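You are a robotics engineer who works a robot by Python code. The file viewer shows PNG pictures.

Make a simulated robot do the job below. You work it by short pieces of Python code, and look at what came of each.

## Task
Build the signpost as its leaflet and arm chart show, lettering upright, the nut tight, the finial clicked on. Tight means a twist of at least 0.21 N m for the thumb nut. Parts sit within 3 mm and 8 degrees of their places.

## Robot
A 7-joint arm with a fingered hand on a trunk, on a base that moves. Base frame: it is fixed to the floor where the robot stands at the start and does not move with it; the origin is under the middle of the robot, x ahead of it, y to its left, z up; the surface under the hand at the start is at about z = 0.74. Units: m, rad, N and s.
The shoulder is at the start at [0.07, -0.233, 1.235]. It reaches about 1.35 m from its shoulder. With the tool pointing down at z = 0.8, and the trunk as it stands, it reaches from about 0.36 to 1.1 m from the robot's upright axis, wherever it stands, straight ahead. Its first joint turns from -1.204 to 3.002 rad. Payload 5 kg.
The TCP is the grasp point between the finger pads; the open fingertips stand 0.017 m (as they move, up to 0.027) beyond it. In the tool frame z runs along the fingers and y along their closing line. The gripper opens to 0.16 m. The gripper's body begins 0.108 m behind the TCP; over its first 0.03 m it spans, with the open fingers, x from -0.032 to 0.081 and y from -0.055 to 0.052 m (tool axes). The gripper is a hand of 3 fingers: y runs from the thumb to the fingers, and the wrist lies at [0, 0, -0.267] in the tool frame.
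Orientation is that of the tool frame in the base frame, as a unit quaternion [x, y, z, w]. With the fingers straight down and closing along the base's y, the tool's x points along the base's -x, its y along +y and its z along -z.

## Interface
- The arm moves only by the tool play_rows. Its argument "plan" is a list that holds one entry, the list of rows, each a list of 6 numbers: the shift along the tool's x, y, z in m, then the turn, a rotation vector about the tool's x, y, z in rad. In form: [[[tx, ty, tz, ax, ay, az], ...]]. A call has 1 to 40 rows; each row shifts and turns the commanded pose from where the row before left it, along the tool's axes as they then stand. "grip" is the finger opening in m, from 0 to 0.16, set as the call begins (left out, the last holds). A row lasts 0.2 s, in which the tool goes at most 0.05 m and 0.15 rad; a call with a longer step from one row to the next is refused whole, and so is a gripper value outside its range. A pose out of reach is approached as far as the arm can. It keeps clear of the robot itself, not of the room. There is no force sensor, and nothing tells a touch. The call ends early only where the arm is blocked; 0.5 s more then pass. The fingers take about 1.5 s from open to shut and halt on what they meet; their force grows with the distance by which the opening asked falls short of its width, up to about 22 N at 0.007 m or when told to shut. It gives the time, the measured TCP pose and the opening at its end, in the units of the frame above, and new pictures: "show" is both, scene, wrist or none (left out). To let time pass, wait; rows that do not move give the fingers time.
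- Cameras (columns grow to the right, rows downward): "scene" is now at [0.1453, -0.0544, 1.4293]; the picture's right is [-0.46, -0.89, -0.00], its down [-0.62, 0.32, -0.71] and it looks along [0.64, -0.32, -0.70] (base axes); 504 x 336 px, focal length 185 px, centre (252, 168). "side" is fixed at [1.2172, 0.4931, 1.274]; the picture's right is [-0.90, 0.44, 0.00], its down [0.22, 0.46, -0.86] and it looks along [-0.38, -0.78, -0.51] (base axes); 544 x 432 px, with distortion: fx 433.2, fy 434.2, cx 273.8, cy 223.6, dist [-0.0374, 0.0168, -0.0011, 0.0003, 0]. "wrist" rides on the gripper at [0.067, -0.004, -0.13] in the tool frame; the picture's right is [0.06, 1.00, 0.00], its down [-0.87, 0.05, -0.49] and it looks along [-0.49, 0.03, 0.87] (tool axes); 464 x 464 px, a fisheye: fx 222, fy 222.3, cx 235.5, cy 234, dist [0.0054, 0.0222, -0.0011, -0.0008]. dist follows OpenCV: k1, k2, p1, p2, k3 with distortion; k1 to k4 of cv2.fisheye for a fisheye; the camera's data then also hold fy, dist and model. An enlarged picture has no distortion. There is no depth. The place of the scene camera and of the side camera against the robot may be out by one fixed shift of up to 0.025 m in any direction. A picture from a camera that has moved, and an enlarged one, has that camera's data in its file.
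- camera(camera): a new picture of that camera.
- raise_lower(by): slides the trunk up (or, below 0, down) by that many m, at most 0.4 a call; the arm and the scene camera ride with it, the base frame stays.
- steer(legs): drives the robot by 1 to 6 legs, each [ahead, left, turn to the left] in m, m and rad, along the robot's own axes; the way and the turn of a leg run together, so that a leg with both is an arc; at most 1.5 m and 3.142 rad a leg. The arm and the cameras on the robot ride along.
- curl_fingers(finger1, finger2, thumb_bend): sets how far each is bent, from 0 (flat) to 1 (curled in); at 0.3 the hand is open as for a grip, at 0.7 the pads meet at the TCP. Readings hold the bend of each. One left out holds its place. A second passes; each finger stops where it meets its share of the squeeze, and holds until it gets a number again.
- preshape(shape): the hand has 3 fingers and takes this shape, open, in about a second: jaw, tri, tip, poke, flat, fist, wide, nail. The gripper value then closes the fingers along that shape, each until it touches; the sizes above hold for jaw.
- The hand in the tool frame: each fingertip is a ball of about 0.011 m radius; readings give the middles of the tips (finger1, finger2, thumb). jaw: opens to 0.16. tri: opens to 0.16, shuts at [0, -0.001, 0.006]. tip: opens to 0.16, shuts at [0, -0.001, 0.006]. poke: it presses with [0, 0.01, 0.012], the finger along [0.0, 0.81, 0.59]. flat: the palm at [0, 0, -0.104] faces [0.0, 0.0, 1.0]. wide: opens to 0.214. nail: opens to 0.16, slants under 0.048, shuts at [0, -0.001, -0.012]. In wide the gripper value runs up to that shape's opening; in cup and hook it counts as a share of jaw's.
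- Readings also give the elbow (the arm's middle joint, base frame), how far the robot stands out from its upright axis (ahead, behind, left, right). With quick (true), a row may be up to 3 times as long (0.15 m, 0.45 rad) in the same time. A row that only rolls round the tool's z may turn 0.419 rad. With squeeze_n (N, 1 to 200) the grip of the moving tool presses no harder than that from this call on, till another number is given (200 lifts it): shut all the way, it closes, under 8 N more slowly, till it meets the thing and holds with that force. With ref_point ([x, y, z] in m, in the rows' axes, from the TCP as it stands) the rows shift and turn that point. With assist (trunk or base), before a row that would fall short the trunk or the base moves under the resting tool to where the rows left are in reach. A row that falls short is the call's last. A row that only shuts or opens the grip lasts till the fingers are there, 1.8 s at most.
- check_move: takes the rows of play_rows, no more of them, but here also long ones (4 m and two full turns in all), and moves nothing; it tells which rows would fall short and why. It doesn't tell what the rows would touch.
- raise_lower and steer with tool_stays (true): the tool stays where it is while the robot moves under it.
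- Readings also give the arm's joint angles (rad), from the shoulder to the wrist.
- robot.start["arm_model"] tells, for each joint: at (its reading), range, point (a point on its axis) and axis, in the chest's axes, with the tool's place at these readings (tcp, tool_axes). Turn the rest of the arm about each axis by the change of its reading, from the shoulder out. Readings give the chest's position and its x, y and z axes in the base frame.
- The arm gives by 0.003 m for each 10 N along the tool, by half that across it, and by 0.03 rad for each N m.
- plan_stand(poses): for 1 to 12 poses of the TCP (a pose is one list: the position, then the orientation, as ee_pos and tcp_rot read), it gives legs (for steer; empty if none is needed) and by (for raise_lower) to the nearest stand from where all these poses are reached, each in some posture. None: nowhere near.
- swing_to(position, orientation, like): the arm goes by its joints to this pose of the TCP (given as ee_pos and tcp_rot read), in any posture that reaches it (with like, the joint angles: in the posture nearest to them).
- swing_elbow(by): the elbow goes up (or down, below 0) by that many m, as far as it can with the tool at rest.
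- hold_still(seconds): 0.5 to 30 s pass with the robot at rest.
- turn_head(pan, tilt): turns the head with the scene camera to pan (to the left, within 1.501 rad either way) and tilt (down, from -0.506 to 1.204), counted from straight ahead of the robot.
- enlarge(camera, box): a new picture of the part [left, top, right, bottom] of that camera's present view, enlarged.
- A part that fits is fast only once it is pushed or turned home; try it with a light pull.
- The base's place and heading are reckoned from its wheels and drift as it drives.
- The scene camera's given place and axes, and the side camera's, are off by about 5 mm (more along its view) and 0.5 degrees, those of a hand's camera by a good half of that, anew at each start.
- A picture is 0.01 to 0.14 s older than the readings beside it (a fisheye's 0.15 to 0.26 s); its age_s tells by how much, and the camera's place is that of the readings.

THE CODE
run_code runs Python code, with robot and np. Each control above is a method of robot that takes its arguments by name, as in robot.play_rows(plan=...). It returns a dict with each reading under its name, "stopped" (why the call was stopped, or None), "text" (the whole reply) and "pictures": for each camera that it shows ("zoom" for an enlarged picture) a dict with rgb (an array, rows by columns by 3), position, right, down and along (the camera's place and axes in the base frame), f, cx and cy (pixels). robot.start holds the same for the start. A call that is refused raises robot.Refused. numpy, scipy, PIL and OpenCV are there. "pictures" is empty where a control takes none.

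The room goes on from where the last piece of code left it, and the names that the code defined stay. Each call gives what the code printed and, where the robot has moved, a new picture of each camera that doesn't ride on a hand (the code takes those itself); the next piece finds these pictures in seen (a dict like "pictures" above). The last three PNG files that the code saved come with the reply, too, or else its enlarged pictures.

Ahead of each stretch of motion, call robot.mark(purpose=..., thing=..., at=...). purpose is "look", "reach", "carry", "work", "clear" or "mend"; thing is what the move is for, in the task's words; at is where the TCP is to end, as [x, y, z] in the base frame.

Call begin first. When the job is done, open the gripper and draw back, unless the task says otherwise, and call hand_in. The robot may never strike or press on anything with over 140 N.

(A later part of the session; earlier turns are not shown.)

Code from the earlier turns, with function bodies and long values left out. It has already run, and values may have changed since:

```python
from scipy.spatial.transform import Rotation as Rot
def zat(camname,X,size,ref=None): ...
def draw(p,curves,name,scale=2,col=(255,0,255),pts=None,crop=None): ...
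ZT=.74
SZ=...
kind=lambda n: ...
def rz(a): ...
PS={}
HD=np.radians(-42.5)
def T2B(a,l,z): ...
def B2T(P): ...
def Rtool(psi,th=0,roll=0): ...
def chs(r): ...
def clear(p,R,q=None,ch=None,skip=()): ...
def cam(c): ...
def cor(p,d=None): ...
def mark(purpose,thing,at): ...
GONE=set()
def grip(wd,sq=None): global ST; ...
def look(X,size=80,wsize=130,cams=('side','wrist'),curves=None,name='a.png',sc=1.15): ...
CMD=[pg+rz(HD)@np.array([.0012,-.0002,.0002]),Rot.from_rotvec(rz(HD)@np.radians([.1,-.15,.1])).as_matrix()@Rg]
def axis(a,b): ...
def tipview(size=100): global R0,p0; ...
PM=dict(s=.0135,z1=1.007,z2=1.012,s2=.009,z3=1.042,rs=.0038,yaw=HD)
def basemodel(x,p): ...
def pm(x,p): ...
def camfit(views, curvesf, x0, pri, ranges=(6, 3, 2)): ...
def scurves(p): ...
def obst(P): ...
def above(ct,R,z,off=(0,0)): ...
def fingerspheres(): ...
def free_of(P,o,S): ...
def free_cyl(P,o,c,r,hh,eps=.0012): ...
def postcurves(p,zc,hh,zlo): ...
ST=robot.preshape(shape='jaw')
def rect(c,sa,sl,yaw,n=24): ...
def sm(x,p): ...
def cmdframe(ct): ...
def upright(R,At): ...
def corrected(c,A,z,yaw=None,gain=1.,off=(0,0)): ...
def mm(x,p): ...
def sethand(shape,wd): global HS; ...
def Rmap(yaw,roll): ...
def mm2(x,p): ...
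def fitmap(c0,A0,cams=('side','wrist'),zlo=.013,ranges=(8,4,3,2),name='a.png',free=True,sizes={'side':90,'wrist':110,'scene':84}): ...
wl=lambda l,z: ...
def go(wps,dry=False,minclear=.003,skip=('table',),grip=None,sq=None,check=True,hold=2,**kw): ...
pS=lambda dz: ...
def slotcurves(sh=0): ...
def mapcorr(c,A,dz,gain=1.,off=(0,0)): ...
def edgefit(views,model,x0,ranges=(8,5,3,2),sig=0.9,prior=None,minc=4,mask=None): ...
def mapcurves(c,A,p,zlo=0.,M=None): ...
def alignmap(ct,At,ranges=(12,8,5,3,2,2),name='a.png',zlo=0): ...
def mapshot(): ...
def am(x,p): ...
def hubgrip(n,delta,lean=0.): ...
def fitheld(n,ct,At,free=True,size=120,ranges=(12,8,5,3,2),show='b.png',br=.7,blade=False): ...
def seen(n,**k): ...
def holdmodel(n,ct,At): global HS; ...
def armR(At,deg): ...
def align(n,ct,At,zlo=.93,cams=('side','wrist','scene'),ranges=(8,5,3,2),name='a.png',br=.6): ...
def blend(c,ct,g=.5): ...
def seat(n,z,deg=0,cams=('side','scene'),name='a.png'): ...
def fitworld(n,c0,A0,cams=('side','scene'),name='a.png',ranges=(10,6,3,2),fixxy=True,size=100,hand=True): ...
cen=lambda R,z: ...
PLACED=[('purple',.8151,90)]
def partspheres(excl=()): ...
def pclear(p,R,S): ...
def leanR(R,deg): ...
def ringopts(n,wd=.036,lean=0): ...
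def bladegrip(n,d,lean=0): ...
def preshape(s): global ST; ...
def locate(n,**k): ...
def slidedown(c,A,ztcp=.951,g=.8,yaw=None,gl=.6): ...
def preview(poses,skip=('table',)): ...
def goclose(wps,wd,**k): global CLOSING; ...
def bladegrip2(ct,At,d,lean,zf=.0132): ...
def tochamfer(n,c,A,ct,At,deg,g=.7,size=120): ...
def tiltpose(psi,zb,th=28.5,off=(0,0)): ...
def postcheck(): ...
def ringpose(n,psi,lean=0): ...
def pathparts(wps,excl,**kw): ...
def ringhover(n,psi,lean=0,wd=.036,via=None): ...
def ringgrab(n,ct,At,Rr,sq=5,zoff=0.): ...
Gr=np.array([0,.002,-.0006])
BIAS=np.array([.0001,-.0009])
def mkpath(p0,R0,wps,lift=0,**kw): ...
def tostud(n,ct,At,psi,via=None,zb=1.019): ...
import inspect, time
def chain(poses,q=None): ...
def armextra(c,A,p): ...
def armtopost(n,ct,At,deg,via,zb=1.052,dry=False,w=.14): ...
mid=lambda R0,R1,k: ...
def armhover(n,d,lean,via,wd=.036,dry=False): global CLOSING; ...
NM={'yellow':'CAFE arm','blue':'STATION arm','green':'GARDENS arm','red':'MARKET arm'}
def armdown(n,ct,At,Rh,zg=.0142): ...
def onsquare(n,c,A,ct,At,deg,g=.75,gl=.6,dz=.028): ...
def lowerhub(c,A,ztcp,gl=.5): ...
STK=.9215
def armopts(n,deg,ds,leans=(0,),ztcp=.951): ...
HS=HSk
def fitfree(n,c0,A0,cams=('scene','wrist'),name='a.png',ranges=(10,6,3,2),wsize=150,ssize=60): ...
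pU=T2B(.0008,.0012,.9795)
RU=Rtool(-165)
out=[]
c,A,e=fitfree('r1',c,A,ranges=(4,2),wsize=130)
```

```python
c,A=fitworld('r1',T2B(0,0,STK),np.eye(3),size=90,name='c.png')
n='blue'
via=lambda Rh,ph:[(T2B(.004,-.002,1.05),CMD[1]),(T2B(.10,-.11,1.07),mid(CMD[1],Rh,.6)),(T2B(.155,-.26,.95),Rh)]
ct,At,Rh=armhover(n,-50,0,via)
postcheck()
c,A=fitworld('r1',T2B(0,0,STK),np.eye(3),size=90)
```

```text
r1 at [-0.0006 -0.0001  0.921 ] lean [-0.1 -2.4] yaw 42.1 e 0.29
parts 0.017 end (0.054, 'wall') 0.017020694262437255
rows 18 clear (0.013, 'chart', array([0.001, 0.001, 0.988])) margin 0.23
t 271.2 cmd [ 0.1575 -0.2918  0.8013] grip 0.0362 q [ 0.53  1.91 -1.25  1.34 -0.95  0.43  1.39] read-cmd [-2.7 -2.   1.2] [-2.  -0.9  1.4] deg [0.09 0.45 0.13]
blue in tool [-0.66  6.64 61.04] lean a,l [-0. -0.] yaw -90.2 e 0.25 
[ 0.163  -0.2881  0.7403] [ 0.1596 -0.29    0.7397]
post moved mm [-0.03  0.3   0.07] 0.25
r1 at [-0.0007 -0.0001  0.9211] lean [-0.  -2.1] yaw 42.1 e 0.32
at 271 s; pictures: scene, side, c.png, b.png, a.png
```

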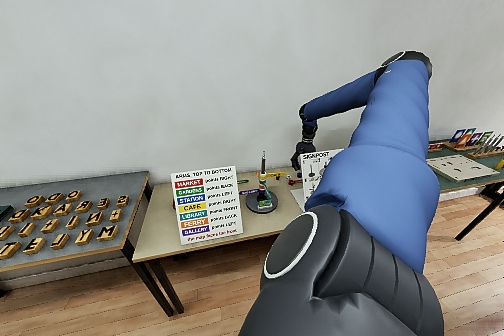

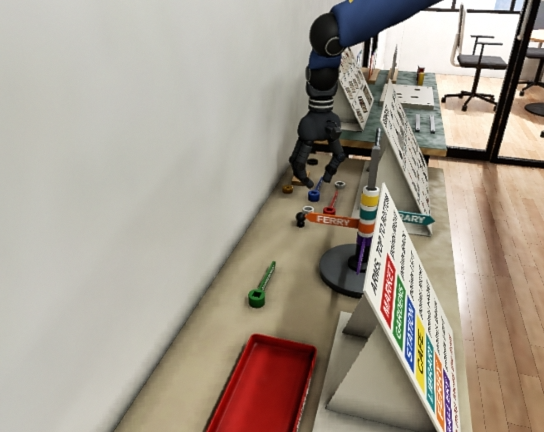

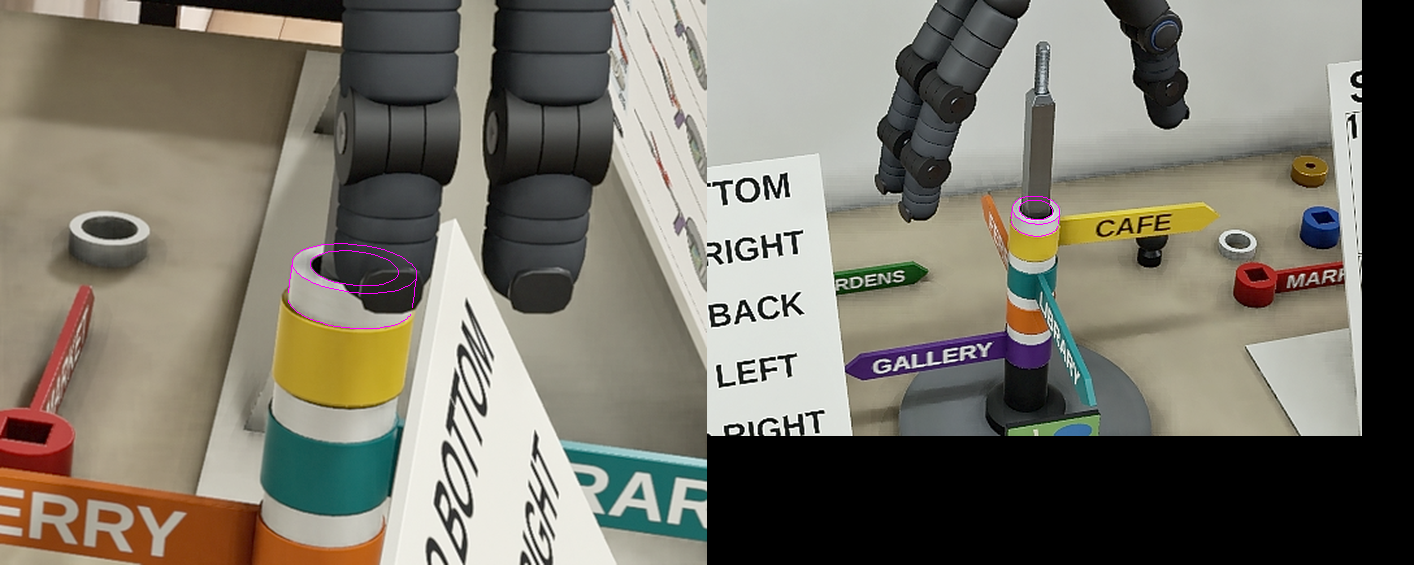

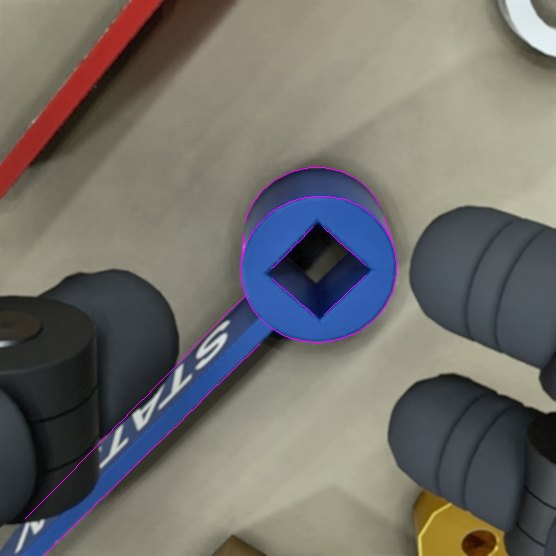

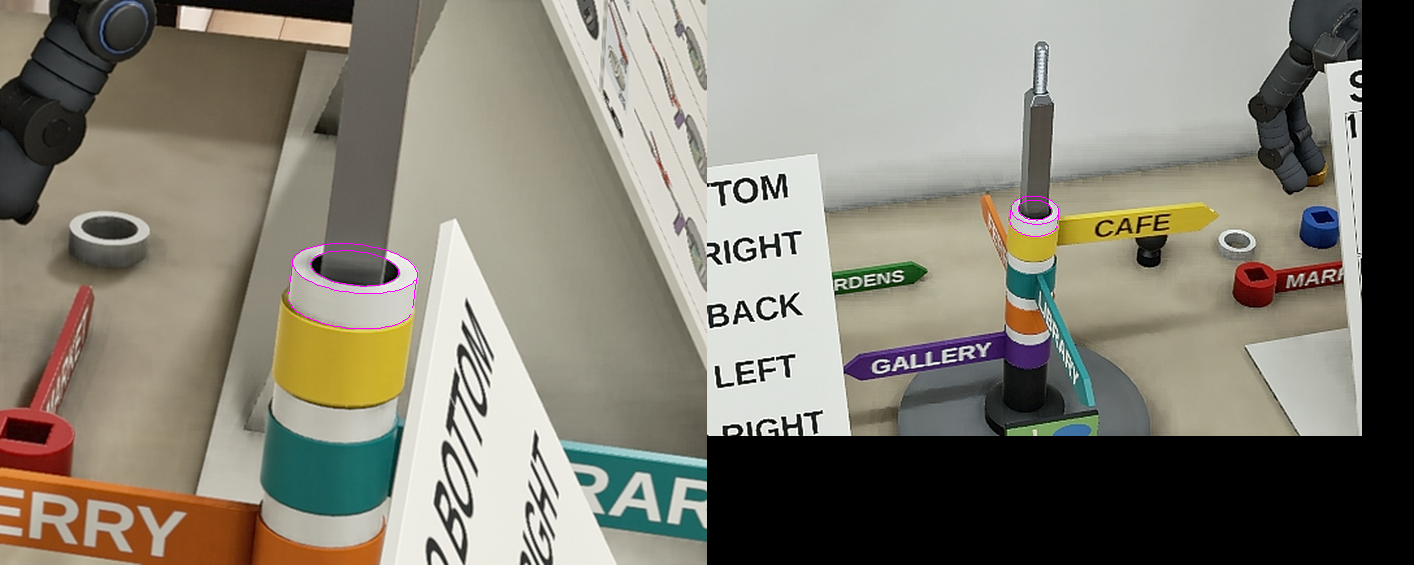

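```python
STK=.9300
ct,At=armdown(n,ct,At,Rh,zg=.0148)
```

```text
rows 6 clear (0.052, 'wall', array([ 0.16 , -0.29 ,  0.778])) margin 0.52
t 272.9 cmd [ 0.1604 -0.2902  0.7613] grip 0.0362 q [ 0.54  1.86 -1.29  1.31 -0.9   0.42  1.4 ] read-cmd [-1.9 -4.2  3.6] [-1.5 -1.5  3.1] deg [0.04 0.31 0.22]
blue in tool [-0.4   3.31 23.1 ] lean a,l [-0.2  0. ] yaw -90.1 e 0.35 
[[0.0153, 0.0281, 0.0057], [-0.0155, 0.0277, 0.0058], [0.0001, -0.0294, 0.0046]] want [0.     0.0028 0.021 ]
at 273 s; pictures: scene, side, b.png
```

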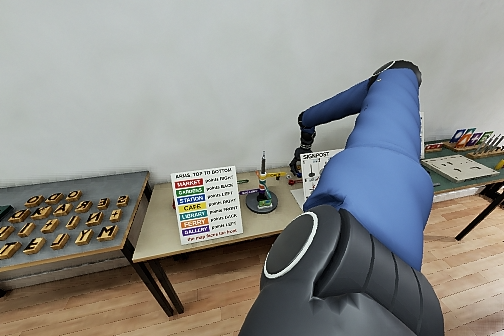

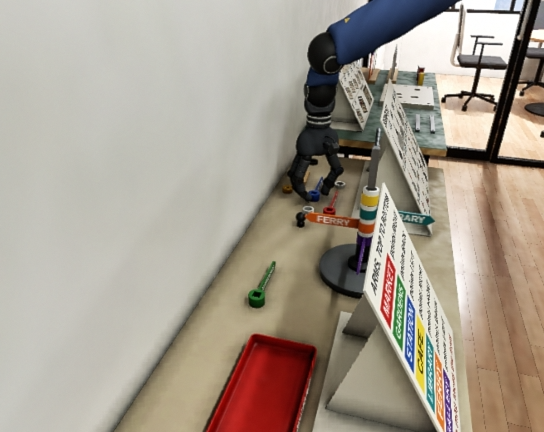

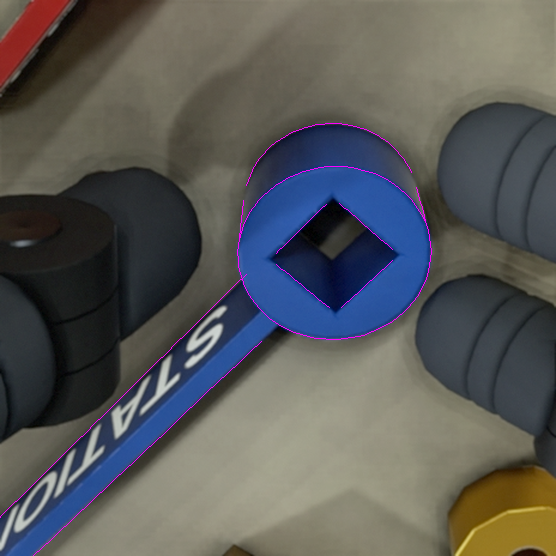

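```python
go([(CMD[0]-[0,0,.002],Rh)],v=.004,ease=0,rnd=0,hold=0,minclear=.002)
grip(0,sq=12); GONE.add(n); sethand('jaw',.027)
ct,At=fitheld(n,ct-[0,0,.003],At,ranges=(12,8,5,3,2))
R0_=CMD[1].copy()
via=lambda Rp:[(T2B(.15,-.28,.85),rz(.15)@R0_),(T2B(.12,-.21,1.0),rz(1.0)@R0_),(T2B(.085,-.13,1.095),rz(1.9)@R0_),(T2B(.03,-.045,1.115),rz(2.8)@R0_)]
Rp=armtopost(n,ct,At,90,via,dry=True)
for p,R in mkpath(*CMD,via(Rp)+[(above(ct,Rp,1.08),Rp),(above(ct,Rp,1.052),Rp)],rnd=.025,ease=4,lift=2,w=.14): print(B2T(p).round(3),clear(p,R,skip=('table',)),round(pclear(p,R,partspheres((n,))),3))
```

```text
rows 1 clear (0.052, 'wall', array([ 0.16 , -0.29 ,  0.759])) margin 0.56
t 273.6 cmd [ 0.1604 -0.2902  0.7593] grip 0.0362 q [ 0.53  1.86 -1.29  1.31 -0.9   0.42  1.4 ] read-cmd [-1.1 -3.   3.4] [-2.1 -1.5  2.3] deg [0.09 0.31 0.07]
t 274.7 grip 0.0211 bend [0.65, 0.65, 0.65] tips [[14.4, 21.1, 6.3], [-15.4, 20.3, 6.4], [0.4, -22.5, 5.3]] tcp [ 0.1592 -0.2932  0.7627] None
blue in tool [ 0.3   2.8  21.63] lean a,l [-0.4 -0.1] yaw -89.7 e 0.27 
parts 
rows 30 clear (0.003, 'post', array([0.002, 0.003, 1.074])) margin 0.01
[ 0.16  -0.29   0.767] (0.053, 'wall') 0.021
[ 0.16  -0.29   0.775] (0.053, 'wall') 0.023
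[ 0.159 -0.289  0.783] (0.055, 'wall') 0.026
[ 0.156 -0.286  0.806] (0.059, 'wall') 0.041
[ 0.151 -0.28   0.844] (0.066, 'leaf') 0.073
[ 0.145 -0.269  0.873] (0.059, 'leaf') 0.098
[ 0.141 -0.258  0.897] (0.056, 'leaf') 0.121
[ 0.136 -0.247  0.92 ] (0.063, 'leaf') 0.142
[ 0.131 -0.236  0.944] (0.069, 'wall') 0.134
[ 0.126 -0.225  0.968] (0.063, 'wall') 0.13
[ 0.122 -0.214  0.992] (0.058, 'wall') 0.13
[ 0.116 -0.202  1.01 ] (0.056, 'wall') 0.13
[ 0.111 -0.19   1.024] (0.056, 'wall') 0.131
[ 0.106 -0.178  1.038] (0.057, 'wall') 0.134
[ 0.101 -0.166  1.052] (0.06, 'wall') 0.139
[ 0.095 -0.154  1.067] (0.066, 'wall') 0.147
[ 0.09  -0.142  1.081] (0.073, 'wall') 0.156
[ 0.084 -0.13   1.094] (0.082, 'wall') 0.165
[ 0.077 -0.117  1.098] (0.096, 'wall') 0.167
[ 0.068 -0.104  1.101] (0.092, 'post') 0.168
[ 0.06  -0.091  1.104] (0.082, 'post') 0.169
[ 0.052 -0.079  1.107] (0.073, 'post') 0.17
[ 0.043 -0.066  1.11 ] (0.066, 'post') 0.171
[ 0.035 -0.053  1.113] (0.062, 'post') 0.169
[ 0.026 -0.038  1.113] (0.051, 'post') 0.165
[ 0.015 -0.021  1.108] (0.04, 'post') 0.158
[ 0.007 -0.007  1.104] (0.034, 'post') 0.153
[0.002 0.001 1.092] (0.021, 'post') 0.141
[0.002 0.002 1.078] (0.008, 'post') 0.128
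[0.002 0.002 1.074] (0.003, 'post') 0.123
at 275 s; pictures: scene, side, b.png
```

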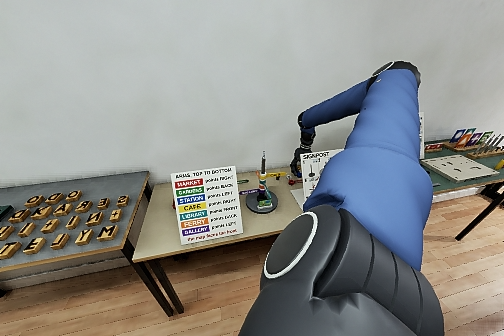

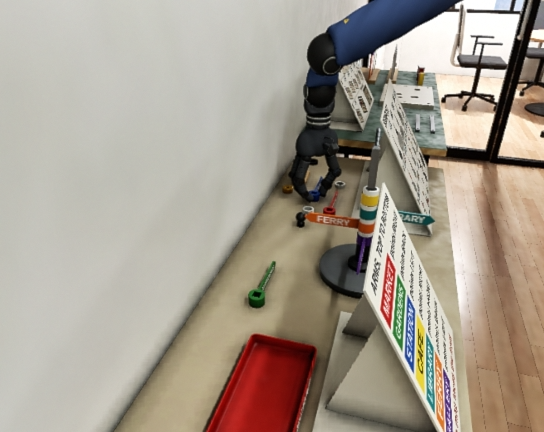

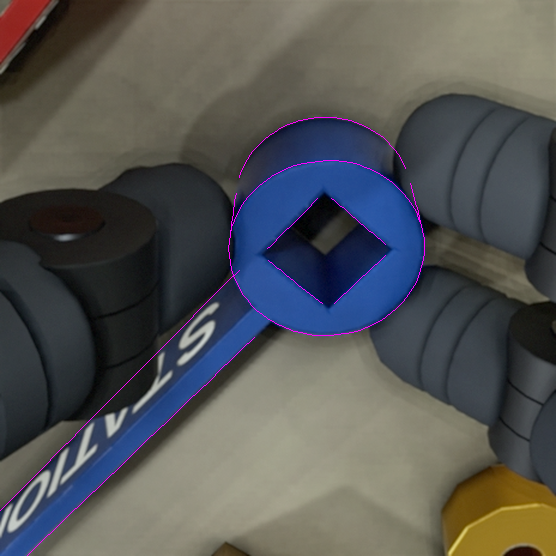

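```python
mark('carry',NM[n],T2B(0,0,.951))
Rp=armtopost(n,ct,At,90,via)
ct,At=fitheld(n,ct,At); c,A=align(n,ct,At)
```

```text
parts 
rows 30 clear (0.003, 'post', array([0.002, 0.003, 1.074])) margin 0.01
t 281.5 cmd [0.0016 0.0029 1.0737] grip 0.022 q [ 0.32  2.34 -0.66  2.03 -1.02  0.53 -1.15] read-cmd [-0.8 -2.7  4.1] [-1.7 -4.6  2.8] deg [0.4  0.39 0.27]
blue in tool [ 0.06  2.97 21.39] lean a,l [-1.9  0.2] yaw 91.7 e 0.39 
part offset a,l mm [-2.5  -2.43] z 1.056 lean deg [-1.7 -0.2] yaw 90.7 e 0.36 shifts [1.3 0.9 0.4] [0.1 0.3 0.4] by cmd [-0.4  1.  -3.7]
at 282 s; pictures: scene, side, b.png, a.png
```

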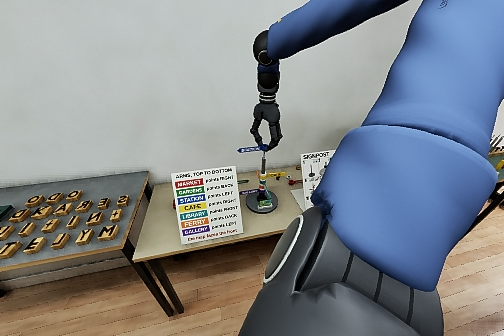

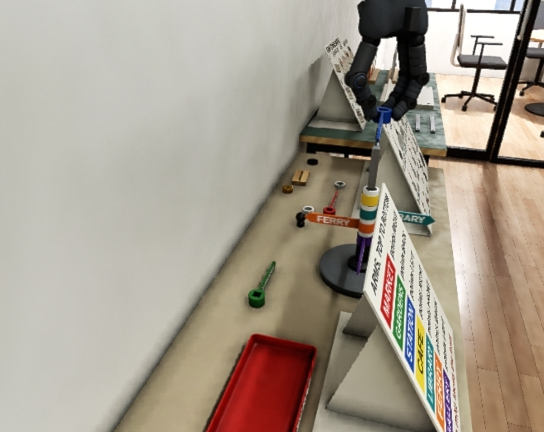

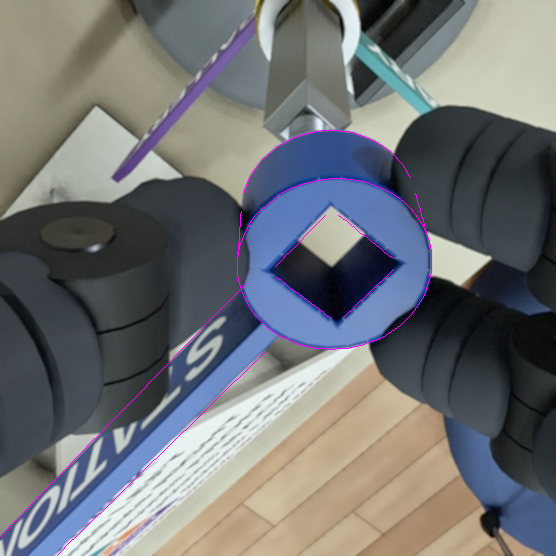

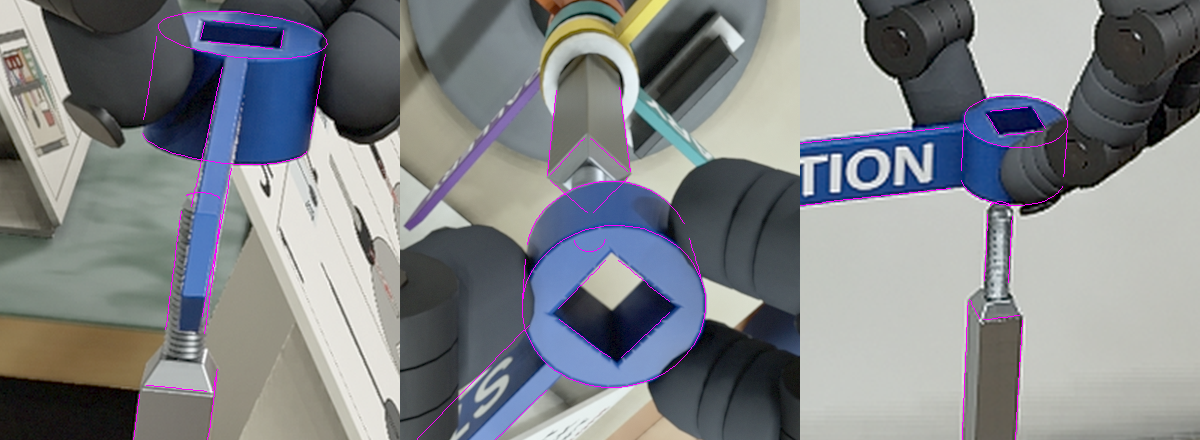

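```python
def tochamfer(n,c,A,ct,At,deg,g=.7,size=120,gl=.65):
    yw=PM['yaw']+np.radians(deg); cc=cmdframe(ct); cc[:2]+=(rz(HD)@[-.0009,-.0014,0])[:2]; cc[2]+=.0024
    cb_=c*g+cc*(1-g)
    pA,RA=corrected(cb_,A,1.049,yw,gain=gl); pB,RB_=corrected(cb_,A,1.0185,yw,gain=gl)
    go([(pA,RA),(pB,RB_)],v=.01,w=.03,ease=2.5,rnd=0,skip=('table','post'))
    ct,At=fitheld(n,ct,At,show=None,size=size); c,A=align(n,ct,At); return ct,At,c,A
ct,At,c,A=tochamfer(n,c,A,ct,At,90,g=.55)
```

```text
rows 7 clear (0.024, 'chart', array([0.004, 0.004, 1.037])) margin 0.24
t 283.4 cmd [0.004  0.0044 1.0367] grip 0.022 q [ 0.3   2.29 -0.67  2.03 -1.    0.49 -1.12] read-cmd [-0.3 -2.4  3. ] [-0.1 -3.8  3. ] deg [0.17 0.27 0.11]
blue in tool [-0.1   3.15 21.67] lean a,l [-0.4  1. ] yaw 90.7 e 0.48 
part offset a,l mm [0.35 0.08] z 1.0185 lean deg [-0.9  0.2] yaw 90.1 e 0.32 shifts [ 0.7  0.2 -0.2] [0.2 0.2 0.4] by cmd [ 1.3  2.5 -3.4]
at 283 s; pictures: scene, side, a.png
```

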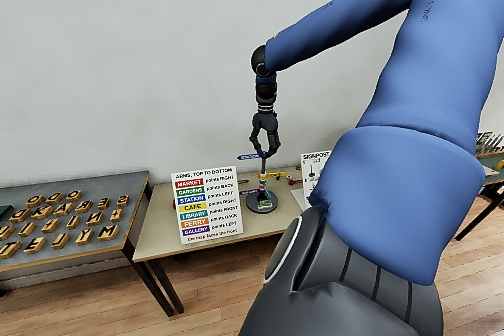

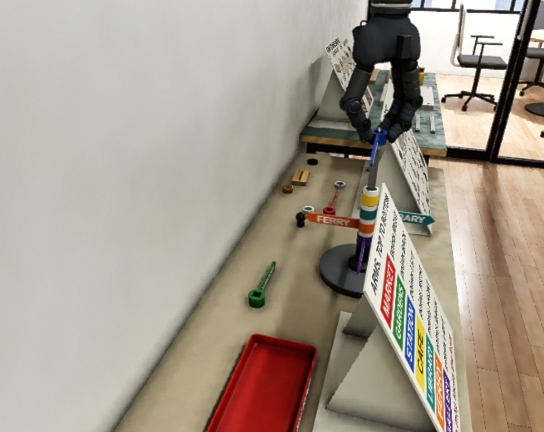

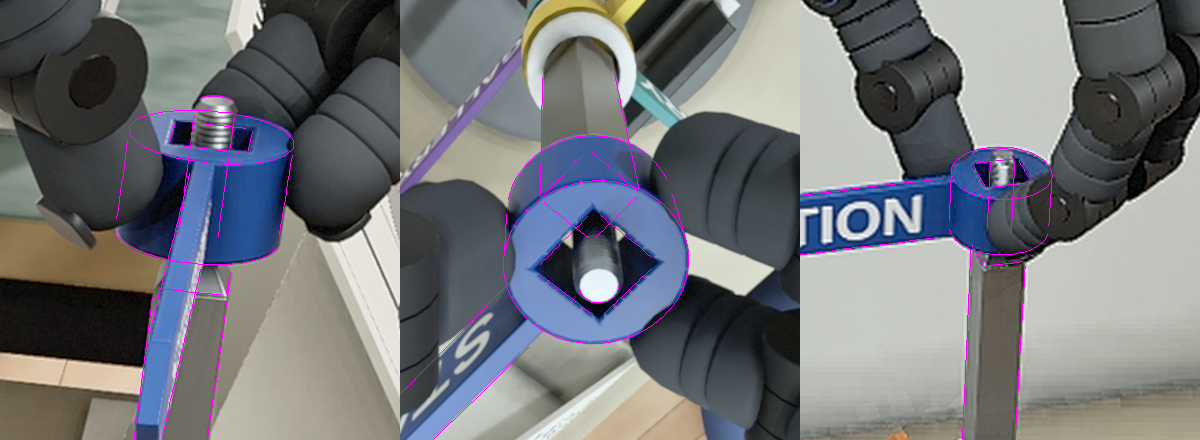

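```python
ct0=ct.copy()
ct,At,c,A=onsquare(n,c,A,ct,At,90,g=.5,gl=.5)
assert np.linalg.norm(ct-ct0)<.002 and abs(c[2]-.988)<.003
lowerhub(c,A,CMD[0][2]-(c[2]-STK)-.0003)
ct,At=fitheld(n,ct,At)
c,A=fitworld(n,T2B(0,0,STK),rz(PM['yaw']+np.pi/2),name='c.png')
```

```text
rows 7 clear (0.018, 'chart', array([0.004, 0.004, 1.017])) margin 0.28
t 285.1 cmd [0.0039 0.0043 1.0062] grip 0.022 q [ 0.29  2.25 -0.7   2.04 -0.99  0.45 -1.12] read-cmd [-1.7 -2.7  2.4] [-1.2 -4.   2.5] deg [0.15 0.3  0.22]
blue in tool [ 0.03  2.95 21.68] lean a,l [0.1 1.5] yaw 90.9 e 0.37 
part offset a,l mm [-0.53  0.34] z 0.9882 lean deg [-0.8  0.6] yaw 89.9 e 0.36 shifts [ 0.2 -0.5 -1.1] [0.2 0.3 0.3] by cmd [ 1.3  2.5 -3.7]
rows 8 clear (0.013, 'chart', array([0.004, 0.004, 0.948])) margin 0.32
t 286.9 cmd [0.004  0.0043 0.9477] grip 0.022 q [ 0.28  2.18 -0.75  2.04 -0.95  0.37 -1.11] read-cmd [-2.6 -3.1  2.9] [-1.3 -3.7  3.2] deg [0.39 0.25 0.29]
blue in tool [-0.38  2.99 22.74] lean a,l [0.6 0.1] yaw 90.7 e 0.31 
blue at [-0.0005  0.0003  0.9304] lean [-0.5 -0.2] yaw 90.2 e 0.35
at 287 s; pictures: scene, side, a.png, b.png, c.png
```

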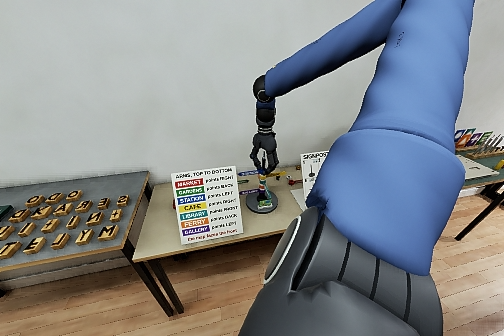

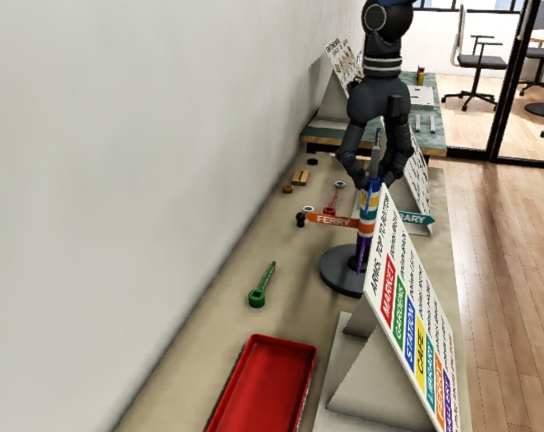

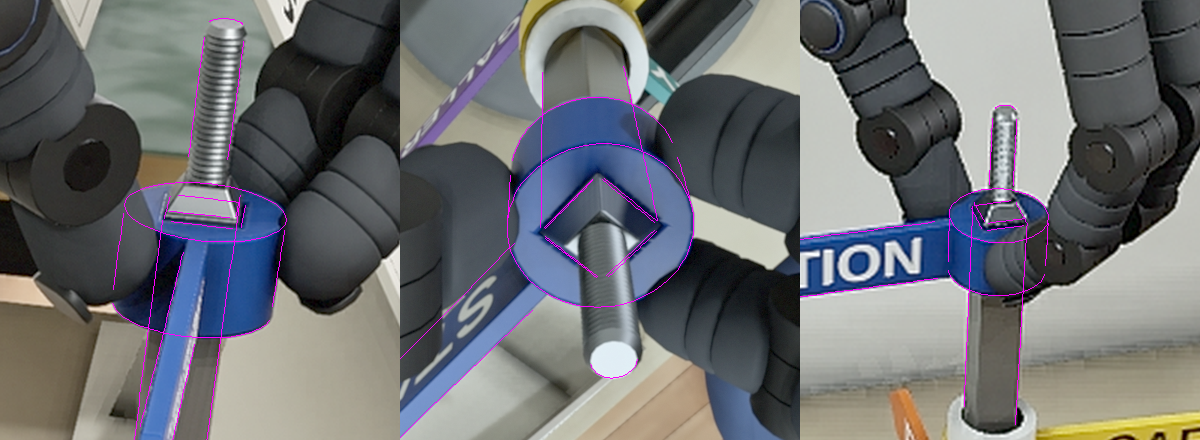

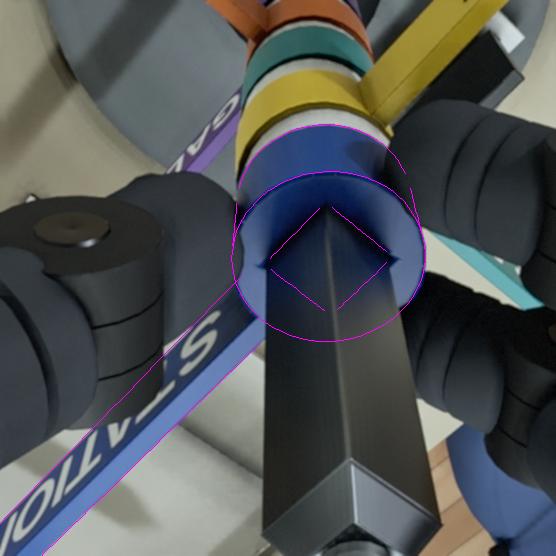

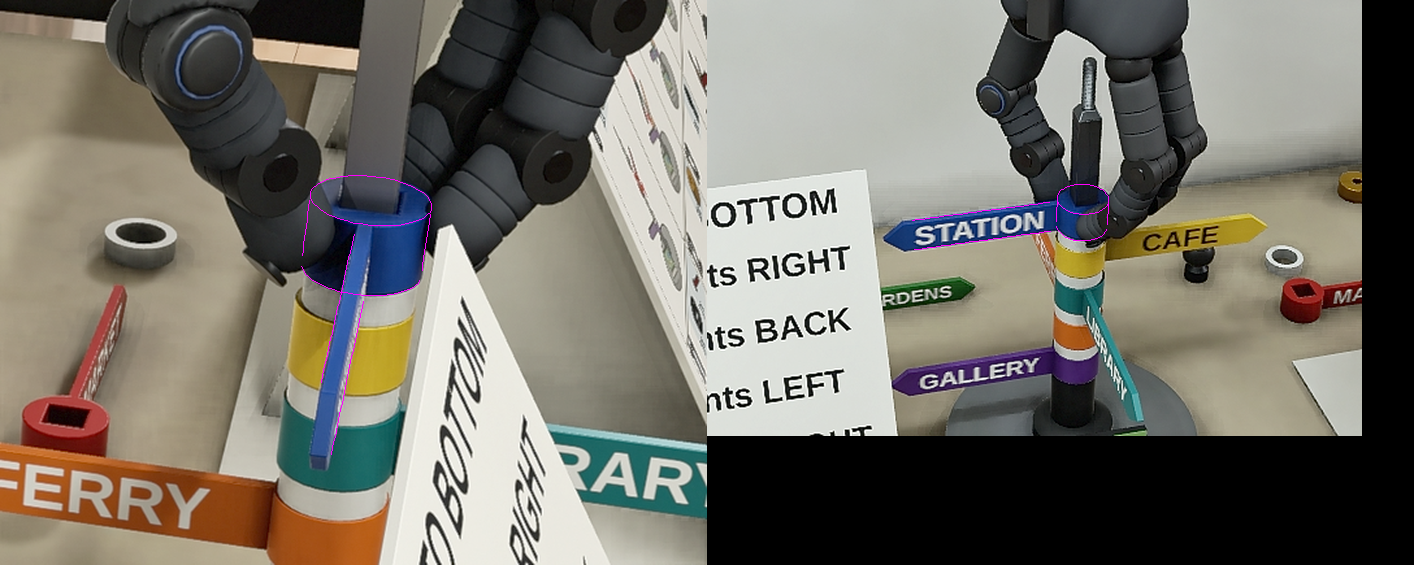

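```python
mark('clear',NM[n],CMD[0]); preshape('nail')
PLACED.append(('blue',STK,90)); STK=.9500
for r in ('r2','r3'):
    print(r,[o for o in ringopts(r) if o[1]>=5])
sethand('nail',.16)
ch=chs(ST); armopts('green',0,(-110,-90,-70,-50,50,70,90,110),ztcp=.98)
armopts('red',-90,(-50,-38,-30,30,38,50,142,180),ztcp=1.0)
sethand('nail',.16)
```

```text
r2 [(-30, 7), (-25, 12), (-20, 14), (-15, 10), (-10, 6), (15, 5), (20, 9), (25, 13), (30, 17), (35, 11), (40, 6)]
r3 [(-220, 6), (-25, 6), (20, 6), (25, 10), (30, 15), (35, 14), (40, 11), (45, 6)]
-110 0 psi 70 (0.033, 'wall') 0.107 q7 -2.94 0.0 [(90, np.float64(-3.0), np.float64(0.469))]
-90 0 psi 90 (0.035, 'wall') 0.095 q7 -3.0 0.0 [(90, np.float64(-3.0), np.float64(0.543))]
-70 0 psi 110 (0.033, 'wall') 0.092 q7 -3.0 0.116 [(90, np.float64(-3.0), np.float64(0.632))]
-50 0 psi 130 (0.038, 'wall') 0.088 q7 1.97 0.0 [(90, np.float64(0.36), np.float64(0.0))]
50 0 psi -130 (0.042, 'wall') 0.082 q7 0.27 0.0 [(90, np.float64(-1.34), np.float64(0.0))]
70 0 psi -110 (0.031, 'wall') 0.081 q7 -0.06 0.0 [(90, np.float64(-1.67), np.float64(0.0))]
90 0 psi -90 (0.027, 'wall') 0.092 q7 -0.39 0.0 [(90, np.float64(-1.99), np.float64(0.0))]
110 0 psi -70 (0.031, 'wall') 0.088 q7 -0.72 0.0 [(90, np.float64(-2.32), np.float64(0.0))]
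-50 0 psi 129 (0.004, 'leaf') 0.005 q7 1.51 0.0 [(1, np.float64(1.92), np.float64(0.0))]
-38 0 psi 141 (0.005, 'leaf') 0.009 q7 1.3 0.0 [(1, np.float64(1.71), np.float64(0.0))]
-30 0 psi 149 (-0.0, 'leaf') 0.013 q7 1.17 0.0 [(1, np.float64(1.57), np.float64(0.0))]
30 0 psi -151 (0.005, 'leaf') 0.02 q7 0.15 0.0 [(1, np.float64(0.53), np.float64(0.0))]
38 0 psi -143 (0.008, 'leaf') 0.016 q7 0.02 0.0 [(1, np.float64(0.4), np.float64(0.0))]
50 0 psi -131 (0.002, 'leaf') 0.01 q7 -0.18 0.0 [(1, np.float64(0.19), np.float64(0.0))]
142 0 psi -39 (0.007, 'leaf') 0.02 q7 -1.7 0.0 [(1, np.float64(-1.35), np.float64(0.0))]
180 0 psi -1 (0.026, 'leaf') 0.02 q7 -2.31 0.0 [(1, np.float64(-1.98), np.float64(0.0))]
at 288 s; pictures: scene, side
```

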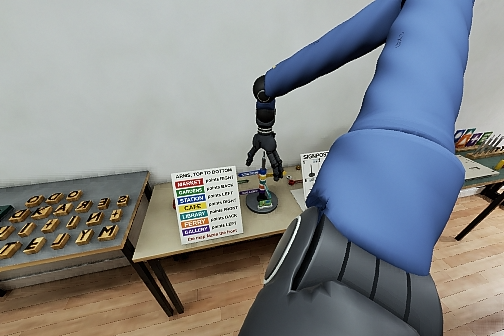

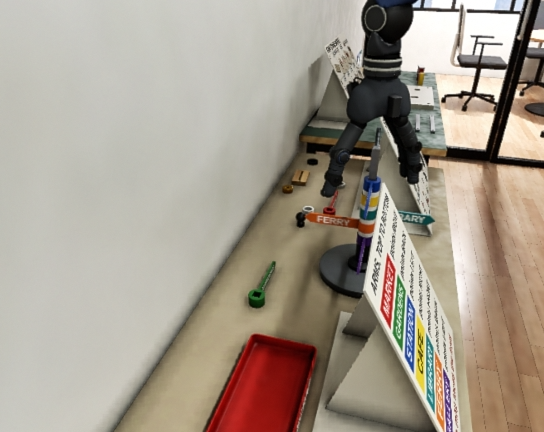

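```python
sethand('nail',.036); pr,Rr=ringpose('r2',-20)
P=B2T(pr+HS[:,:3]@Rr.T); print(np.c_[P,HS[:,3]][-12:].round(3)); sethand('nail',.16)
p=cor(zat('side',T2B(.08,-.36,.76),110,cor(cam('side'))))
cur=[np.linspace(T2B(a,-.6,ZT+.003),T2B(a,-.177,ZT+.003),40) for a in (.045,.06,.075)]
draw(p,cur,'a.png',1.6)
w=cor(cam('wrist')); 
print(B2T(PS['r2']))
```

```text
[[ 0.11  -0.423  0.752  0.011]
 [ 0.102 -0.444  0.757  0.012]
 [ 0.096 -0.462  0.8    0.013]
 [ 0.102 -0.443  0.818  0.014]
 [ 0.082 -0.413  0.752  0.011]
 [ 0.074 -0.434  0.757  0.012]
 [ 0.067 -0.452  0.8    0.013]
 [ 0.074 -0.433  0.818  0.014]
 [ 0.116 -0.363  0.752  0.011]
 [ 0.123 -0.342  0.757  0.012]
 [ 0.13  -0.322  0.8    0.013]
 [ 0.123 -0.342  0.818  0.014]]
[ 0.105  -0.3924  0.7397]
at 288 s; pictures: a.png
```

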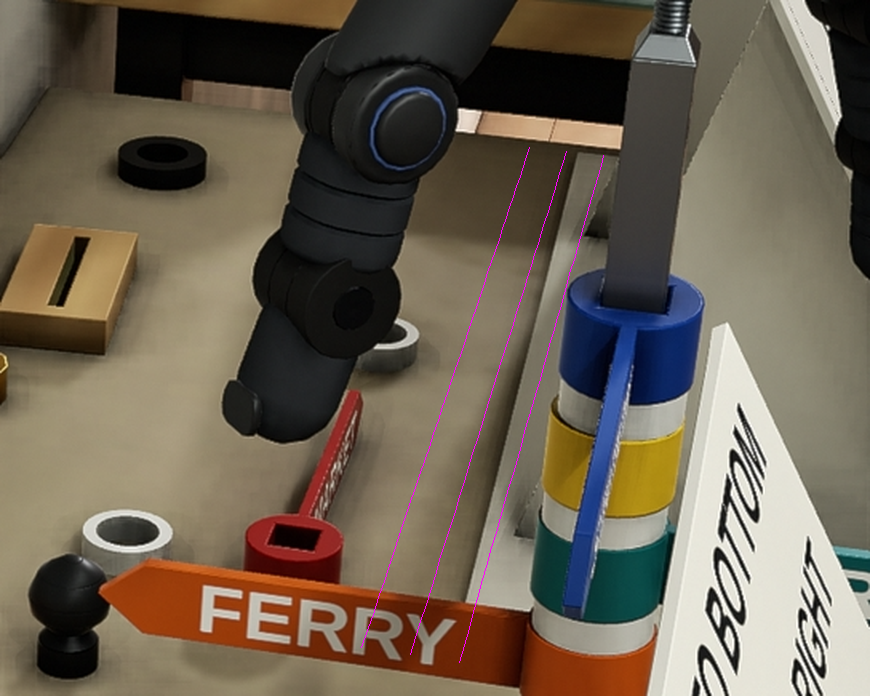

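```python
via=[(T2B(.005,0,1.03),CMD[1]),(T2B(.10,-.12,1.08),mid(CMD[1],Rr,.7)),(T2B(.115,-.34,.98),Rr)]
mark('reach','spacer ring',pr)
ct,At,Rr=ringhover('r2',-20,0,.036,via)
```

```text
parts 0.0135
rows 21 clear (0.009, 'post', array([0.004, 0.004, 0.956])) margin 0.24
t 292.6 cmd [ 0.1057 -0.3905  0.7753] grip 0.0366 q [ 0.35  1.98 -1.46  1.35 -0.55  0.58 -2.2 ] read-cmd [-3.1 -4.6  3.6] [-2.8 -5.8  2.6] deg [ 0.33  0.36 -0.01]
r2 in tool [ 2.39 -2.92 37.24] lean a,l [0. 0.] yaw  e 0.35 
[ 0.1089 -0.3886  0.7381] [ 0.105  -0.3924  0.7397]
at 293 s; pictures: scene, side, b.png
```

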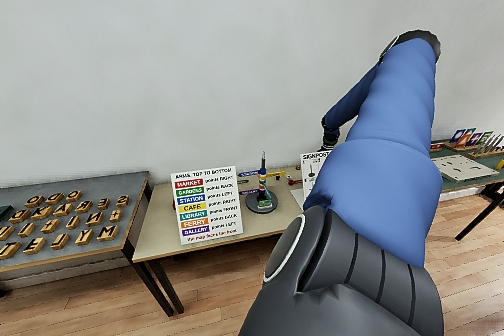

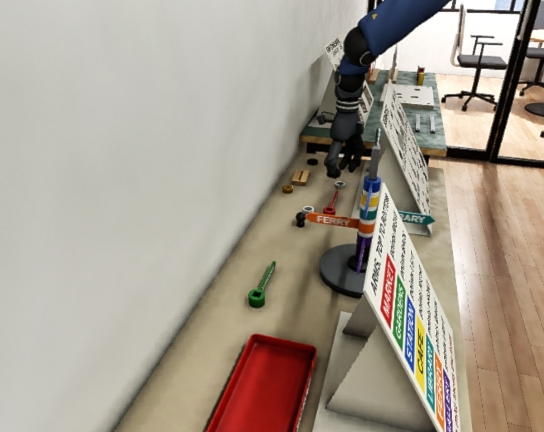

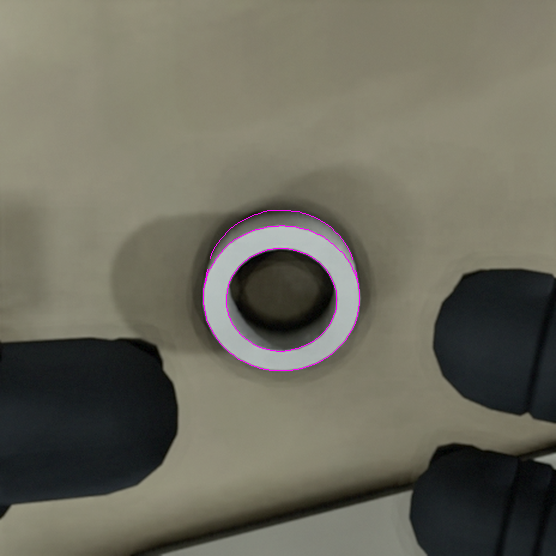

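```python
def ringgrab(n,ct,At,Rr,sq=5,zoff=0.,G=None,zmax=.0005):
    G=Gr if G is None else G
    cw=cmdframe(ct); cw[2]=cw[2]*.6+(ZT-.0005)*.4+zoff; pr=cw-Rr@G
    go([(pr+[0,0,.014],Rr),(pr,Rr)],v=.012,ease=2.5,rnd=.004,hold=0,minclear=0)
    ct,At=fitheld(n,G+[0,0,.0006],At,free=False,show=None); print(ST['fingertips'])
    if ct[2]>zmax:
        go([(CMD[0]-[0,0,ct[2]+.0004],Rr)],v=.004,ease=0,rnd=0,hold=0,minclear=0)
        ct,At=fitheld(n,ct-[0,0,.001],At,free=False,show=None)
    grip(0,sq=sq); GONE.add(n); sethand('nail',2*SZ[kind(n)][0]-.007)
    return fitheld(n,ct,At,ranges=(16,10,6,3,2))
ct,At=ringgrab('r2',ct,At,Rr,zoff=-.001)
```

```text
rows 6 clear (0.02, 'leaf', array([ 0.11 , -0.387,  0.739])) margin 0.59
t 294.2 cmd [ 0.1096 -0.3867  0.7369] grip 0.0366 q [ 0.35  1.93 -1.48  1.33 -0.52  0.55 -2.18] read-cmd [-6.1 -2.8  2. ] [-4.  -2.6  2.9] deg [0.37 0.37 0.11]
r2 in tool [ 1.66  3.12 -1.05] lean a,l [ 0. -0.] yaw  e 0.23 
[[0.0154, 0.0279, -0.0111], [-0.0155, 0.0278, -0.0121], [-0.0002, -0.03, -0.0131]]
t 295.5 grip 0.0192 bend [0.71, 0.72, 0.54] tips [[14.9, 18.7, -11.5], [-15.4, 18.4, -11.9], [-0.5, -24.6, -13.5]] tcp [ 0.1034 -0.3895  0.7389] None
r2 in tool [ 0.7   0.25 -0.91] lean a,l [ 0.2 -0.4] yaw  e 0.23
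at 296 s; pictures: scene, side, b.png
```

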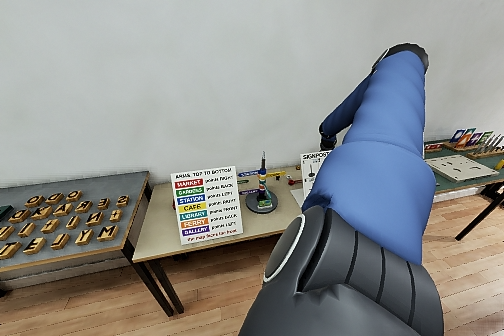

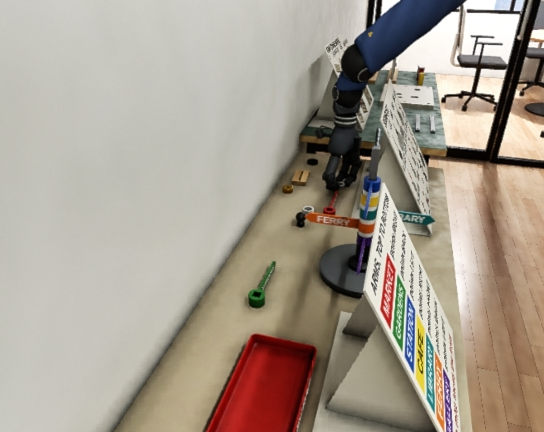

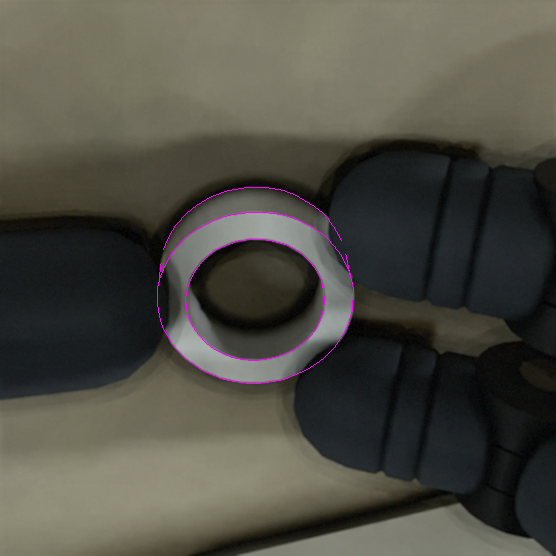

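```python
def tostud(n,ct,At,psi,via=None,zb=1.019):
    R=upright(Rtool(psi),At); ab=lambda z:above(ct,R,z,-BIAS+[.0005,.0005])
    wps=via+[(ab(1.078),R),(ab(1.05),R),(ab(zb),R)]
    print('parts',pathparts(wps,(n,)))
    go(wps,rnd=.025,ease=4,minclear=.0005,lift=2,w=.14)
    ct,At=fitheld(n,ct,At,show=None,ranges=(8,5,3,2)); c,A=align(n,ct,At); return ct,At,c,A
Rp=upright(Rtool(-85),At)
via=[(T2B(.118,-.37,.87),CMD[1]),(T2B(.115,-.24,1.05),mid(CMD[1],Rp,.35)),(T2B(.04,-.07,1.09),mid(CMD[1],Rp,.9))]
print(min(clear(p,R,skip=('table',)) for p,R in mkpath(*CMD,via,rnd=.025,ease=4,lift=2,w=.14)))
mark('carry','spacer ring',T2B(0,0,.95))
ct,At,c,A=tostud('r2',ct,At,-85,via)
```

```text
(0.022, 'leaf')
parts 0.0188
rows 21 clear (0.004, 'post', array([0.001, 0.002, 1.023])) margin 0.28
t 300.3 cmd [0.0006 0.0021 1.0181] grip 0.0178 q [ 0.41  2.19 -0.68  2.04 -1.14  0.42 -0.57] read-cmd [-2.2 -1.   4.8] [-1.1 -1.7  4.8] deg [0.07 0.15 0.44]
r2 in tool [ 0.7   0.73 -1.12] lean a,l [0.6 0.4] yaw  e 0.25 
part offset a,l mm [-1.71  0.4 ] z 1.0236 lean deg [0.6 0.3] yaw -22.4 e 0.26 shifts [-0.6 -0.1  0.5] [0.2 0.1 0.2] by cmd [-0.1  1.4 -4.4]
at 300 s; pictures: scene, side, a.png
```

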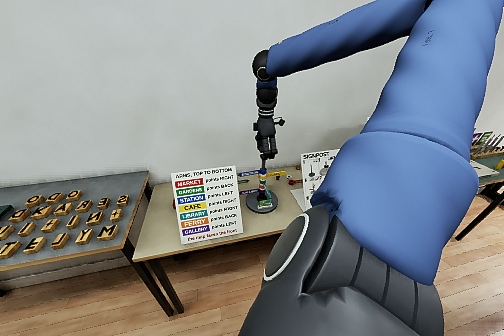

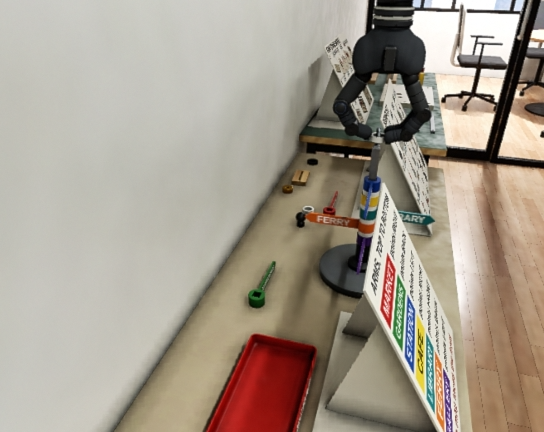

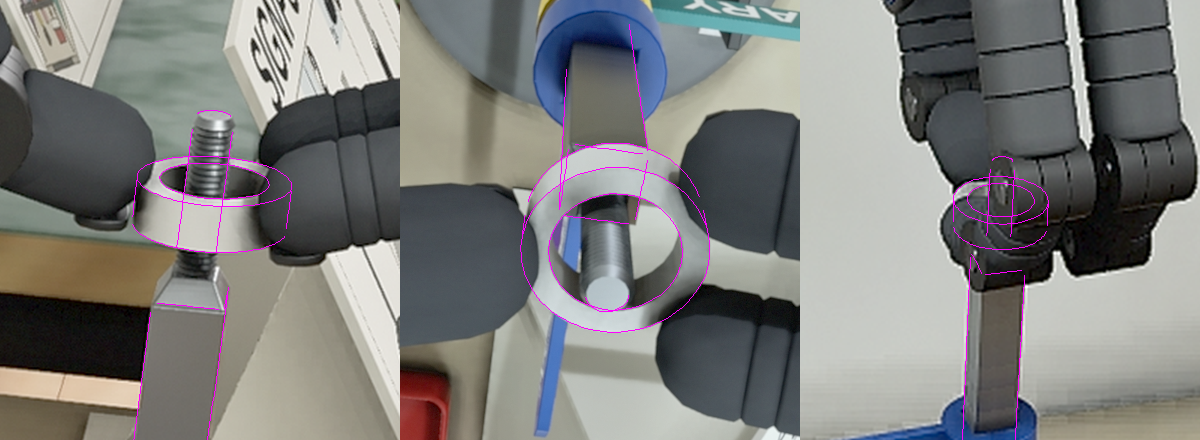

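```python
slidedown(c,A,ztcp=CMD[0][2]-(c[2]-STK)+.002,g=.75)
ct2,At2=fitheld('r2',ct,At,ranges=(8,5,3,2))
c,A=fitworld('r2',T2B(0,0,STK+.001),np.eye(3),size=90)
```

```text
rows 9 clear (0.104, 'chart', array([0.002, 0.002, 0.995])) margin 0.33
t 302.4 cmd [0.0019 0.0018 0.9465] grip 0.0179 q [ 0.42  2.12 -0.78  2.05 -1.07  0.3  -0.54] read-cmd [-1.5 -1.7  1.8] [-0.9 -2.9  3.3] deg [0.16 0.08 0.03]
r2 in tool [ 0.79  0.34 -1.28] lean a,l [-0.8  1. ] yaw  e 0.2 
r2 at [-0.0007 -0.      0.9508] lean [-0.4 -0.1] yaw 42.1 e 0.31
at 302 s; pictures: scene, side, b.png, a.png
```

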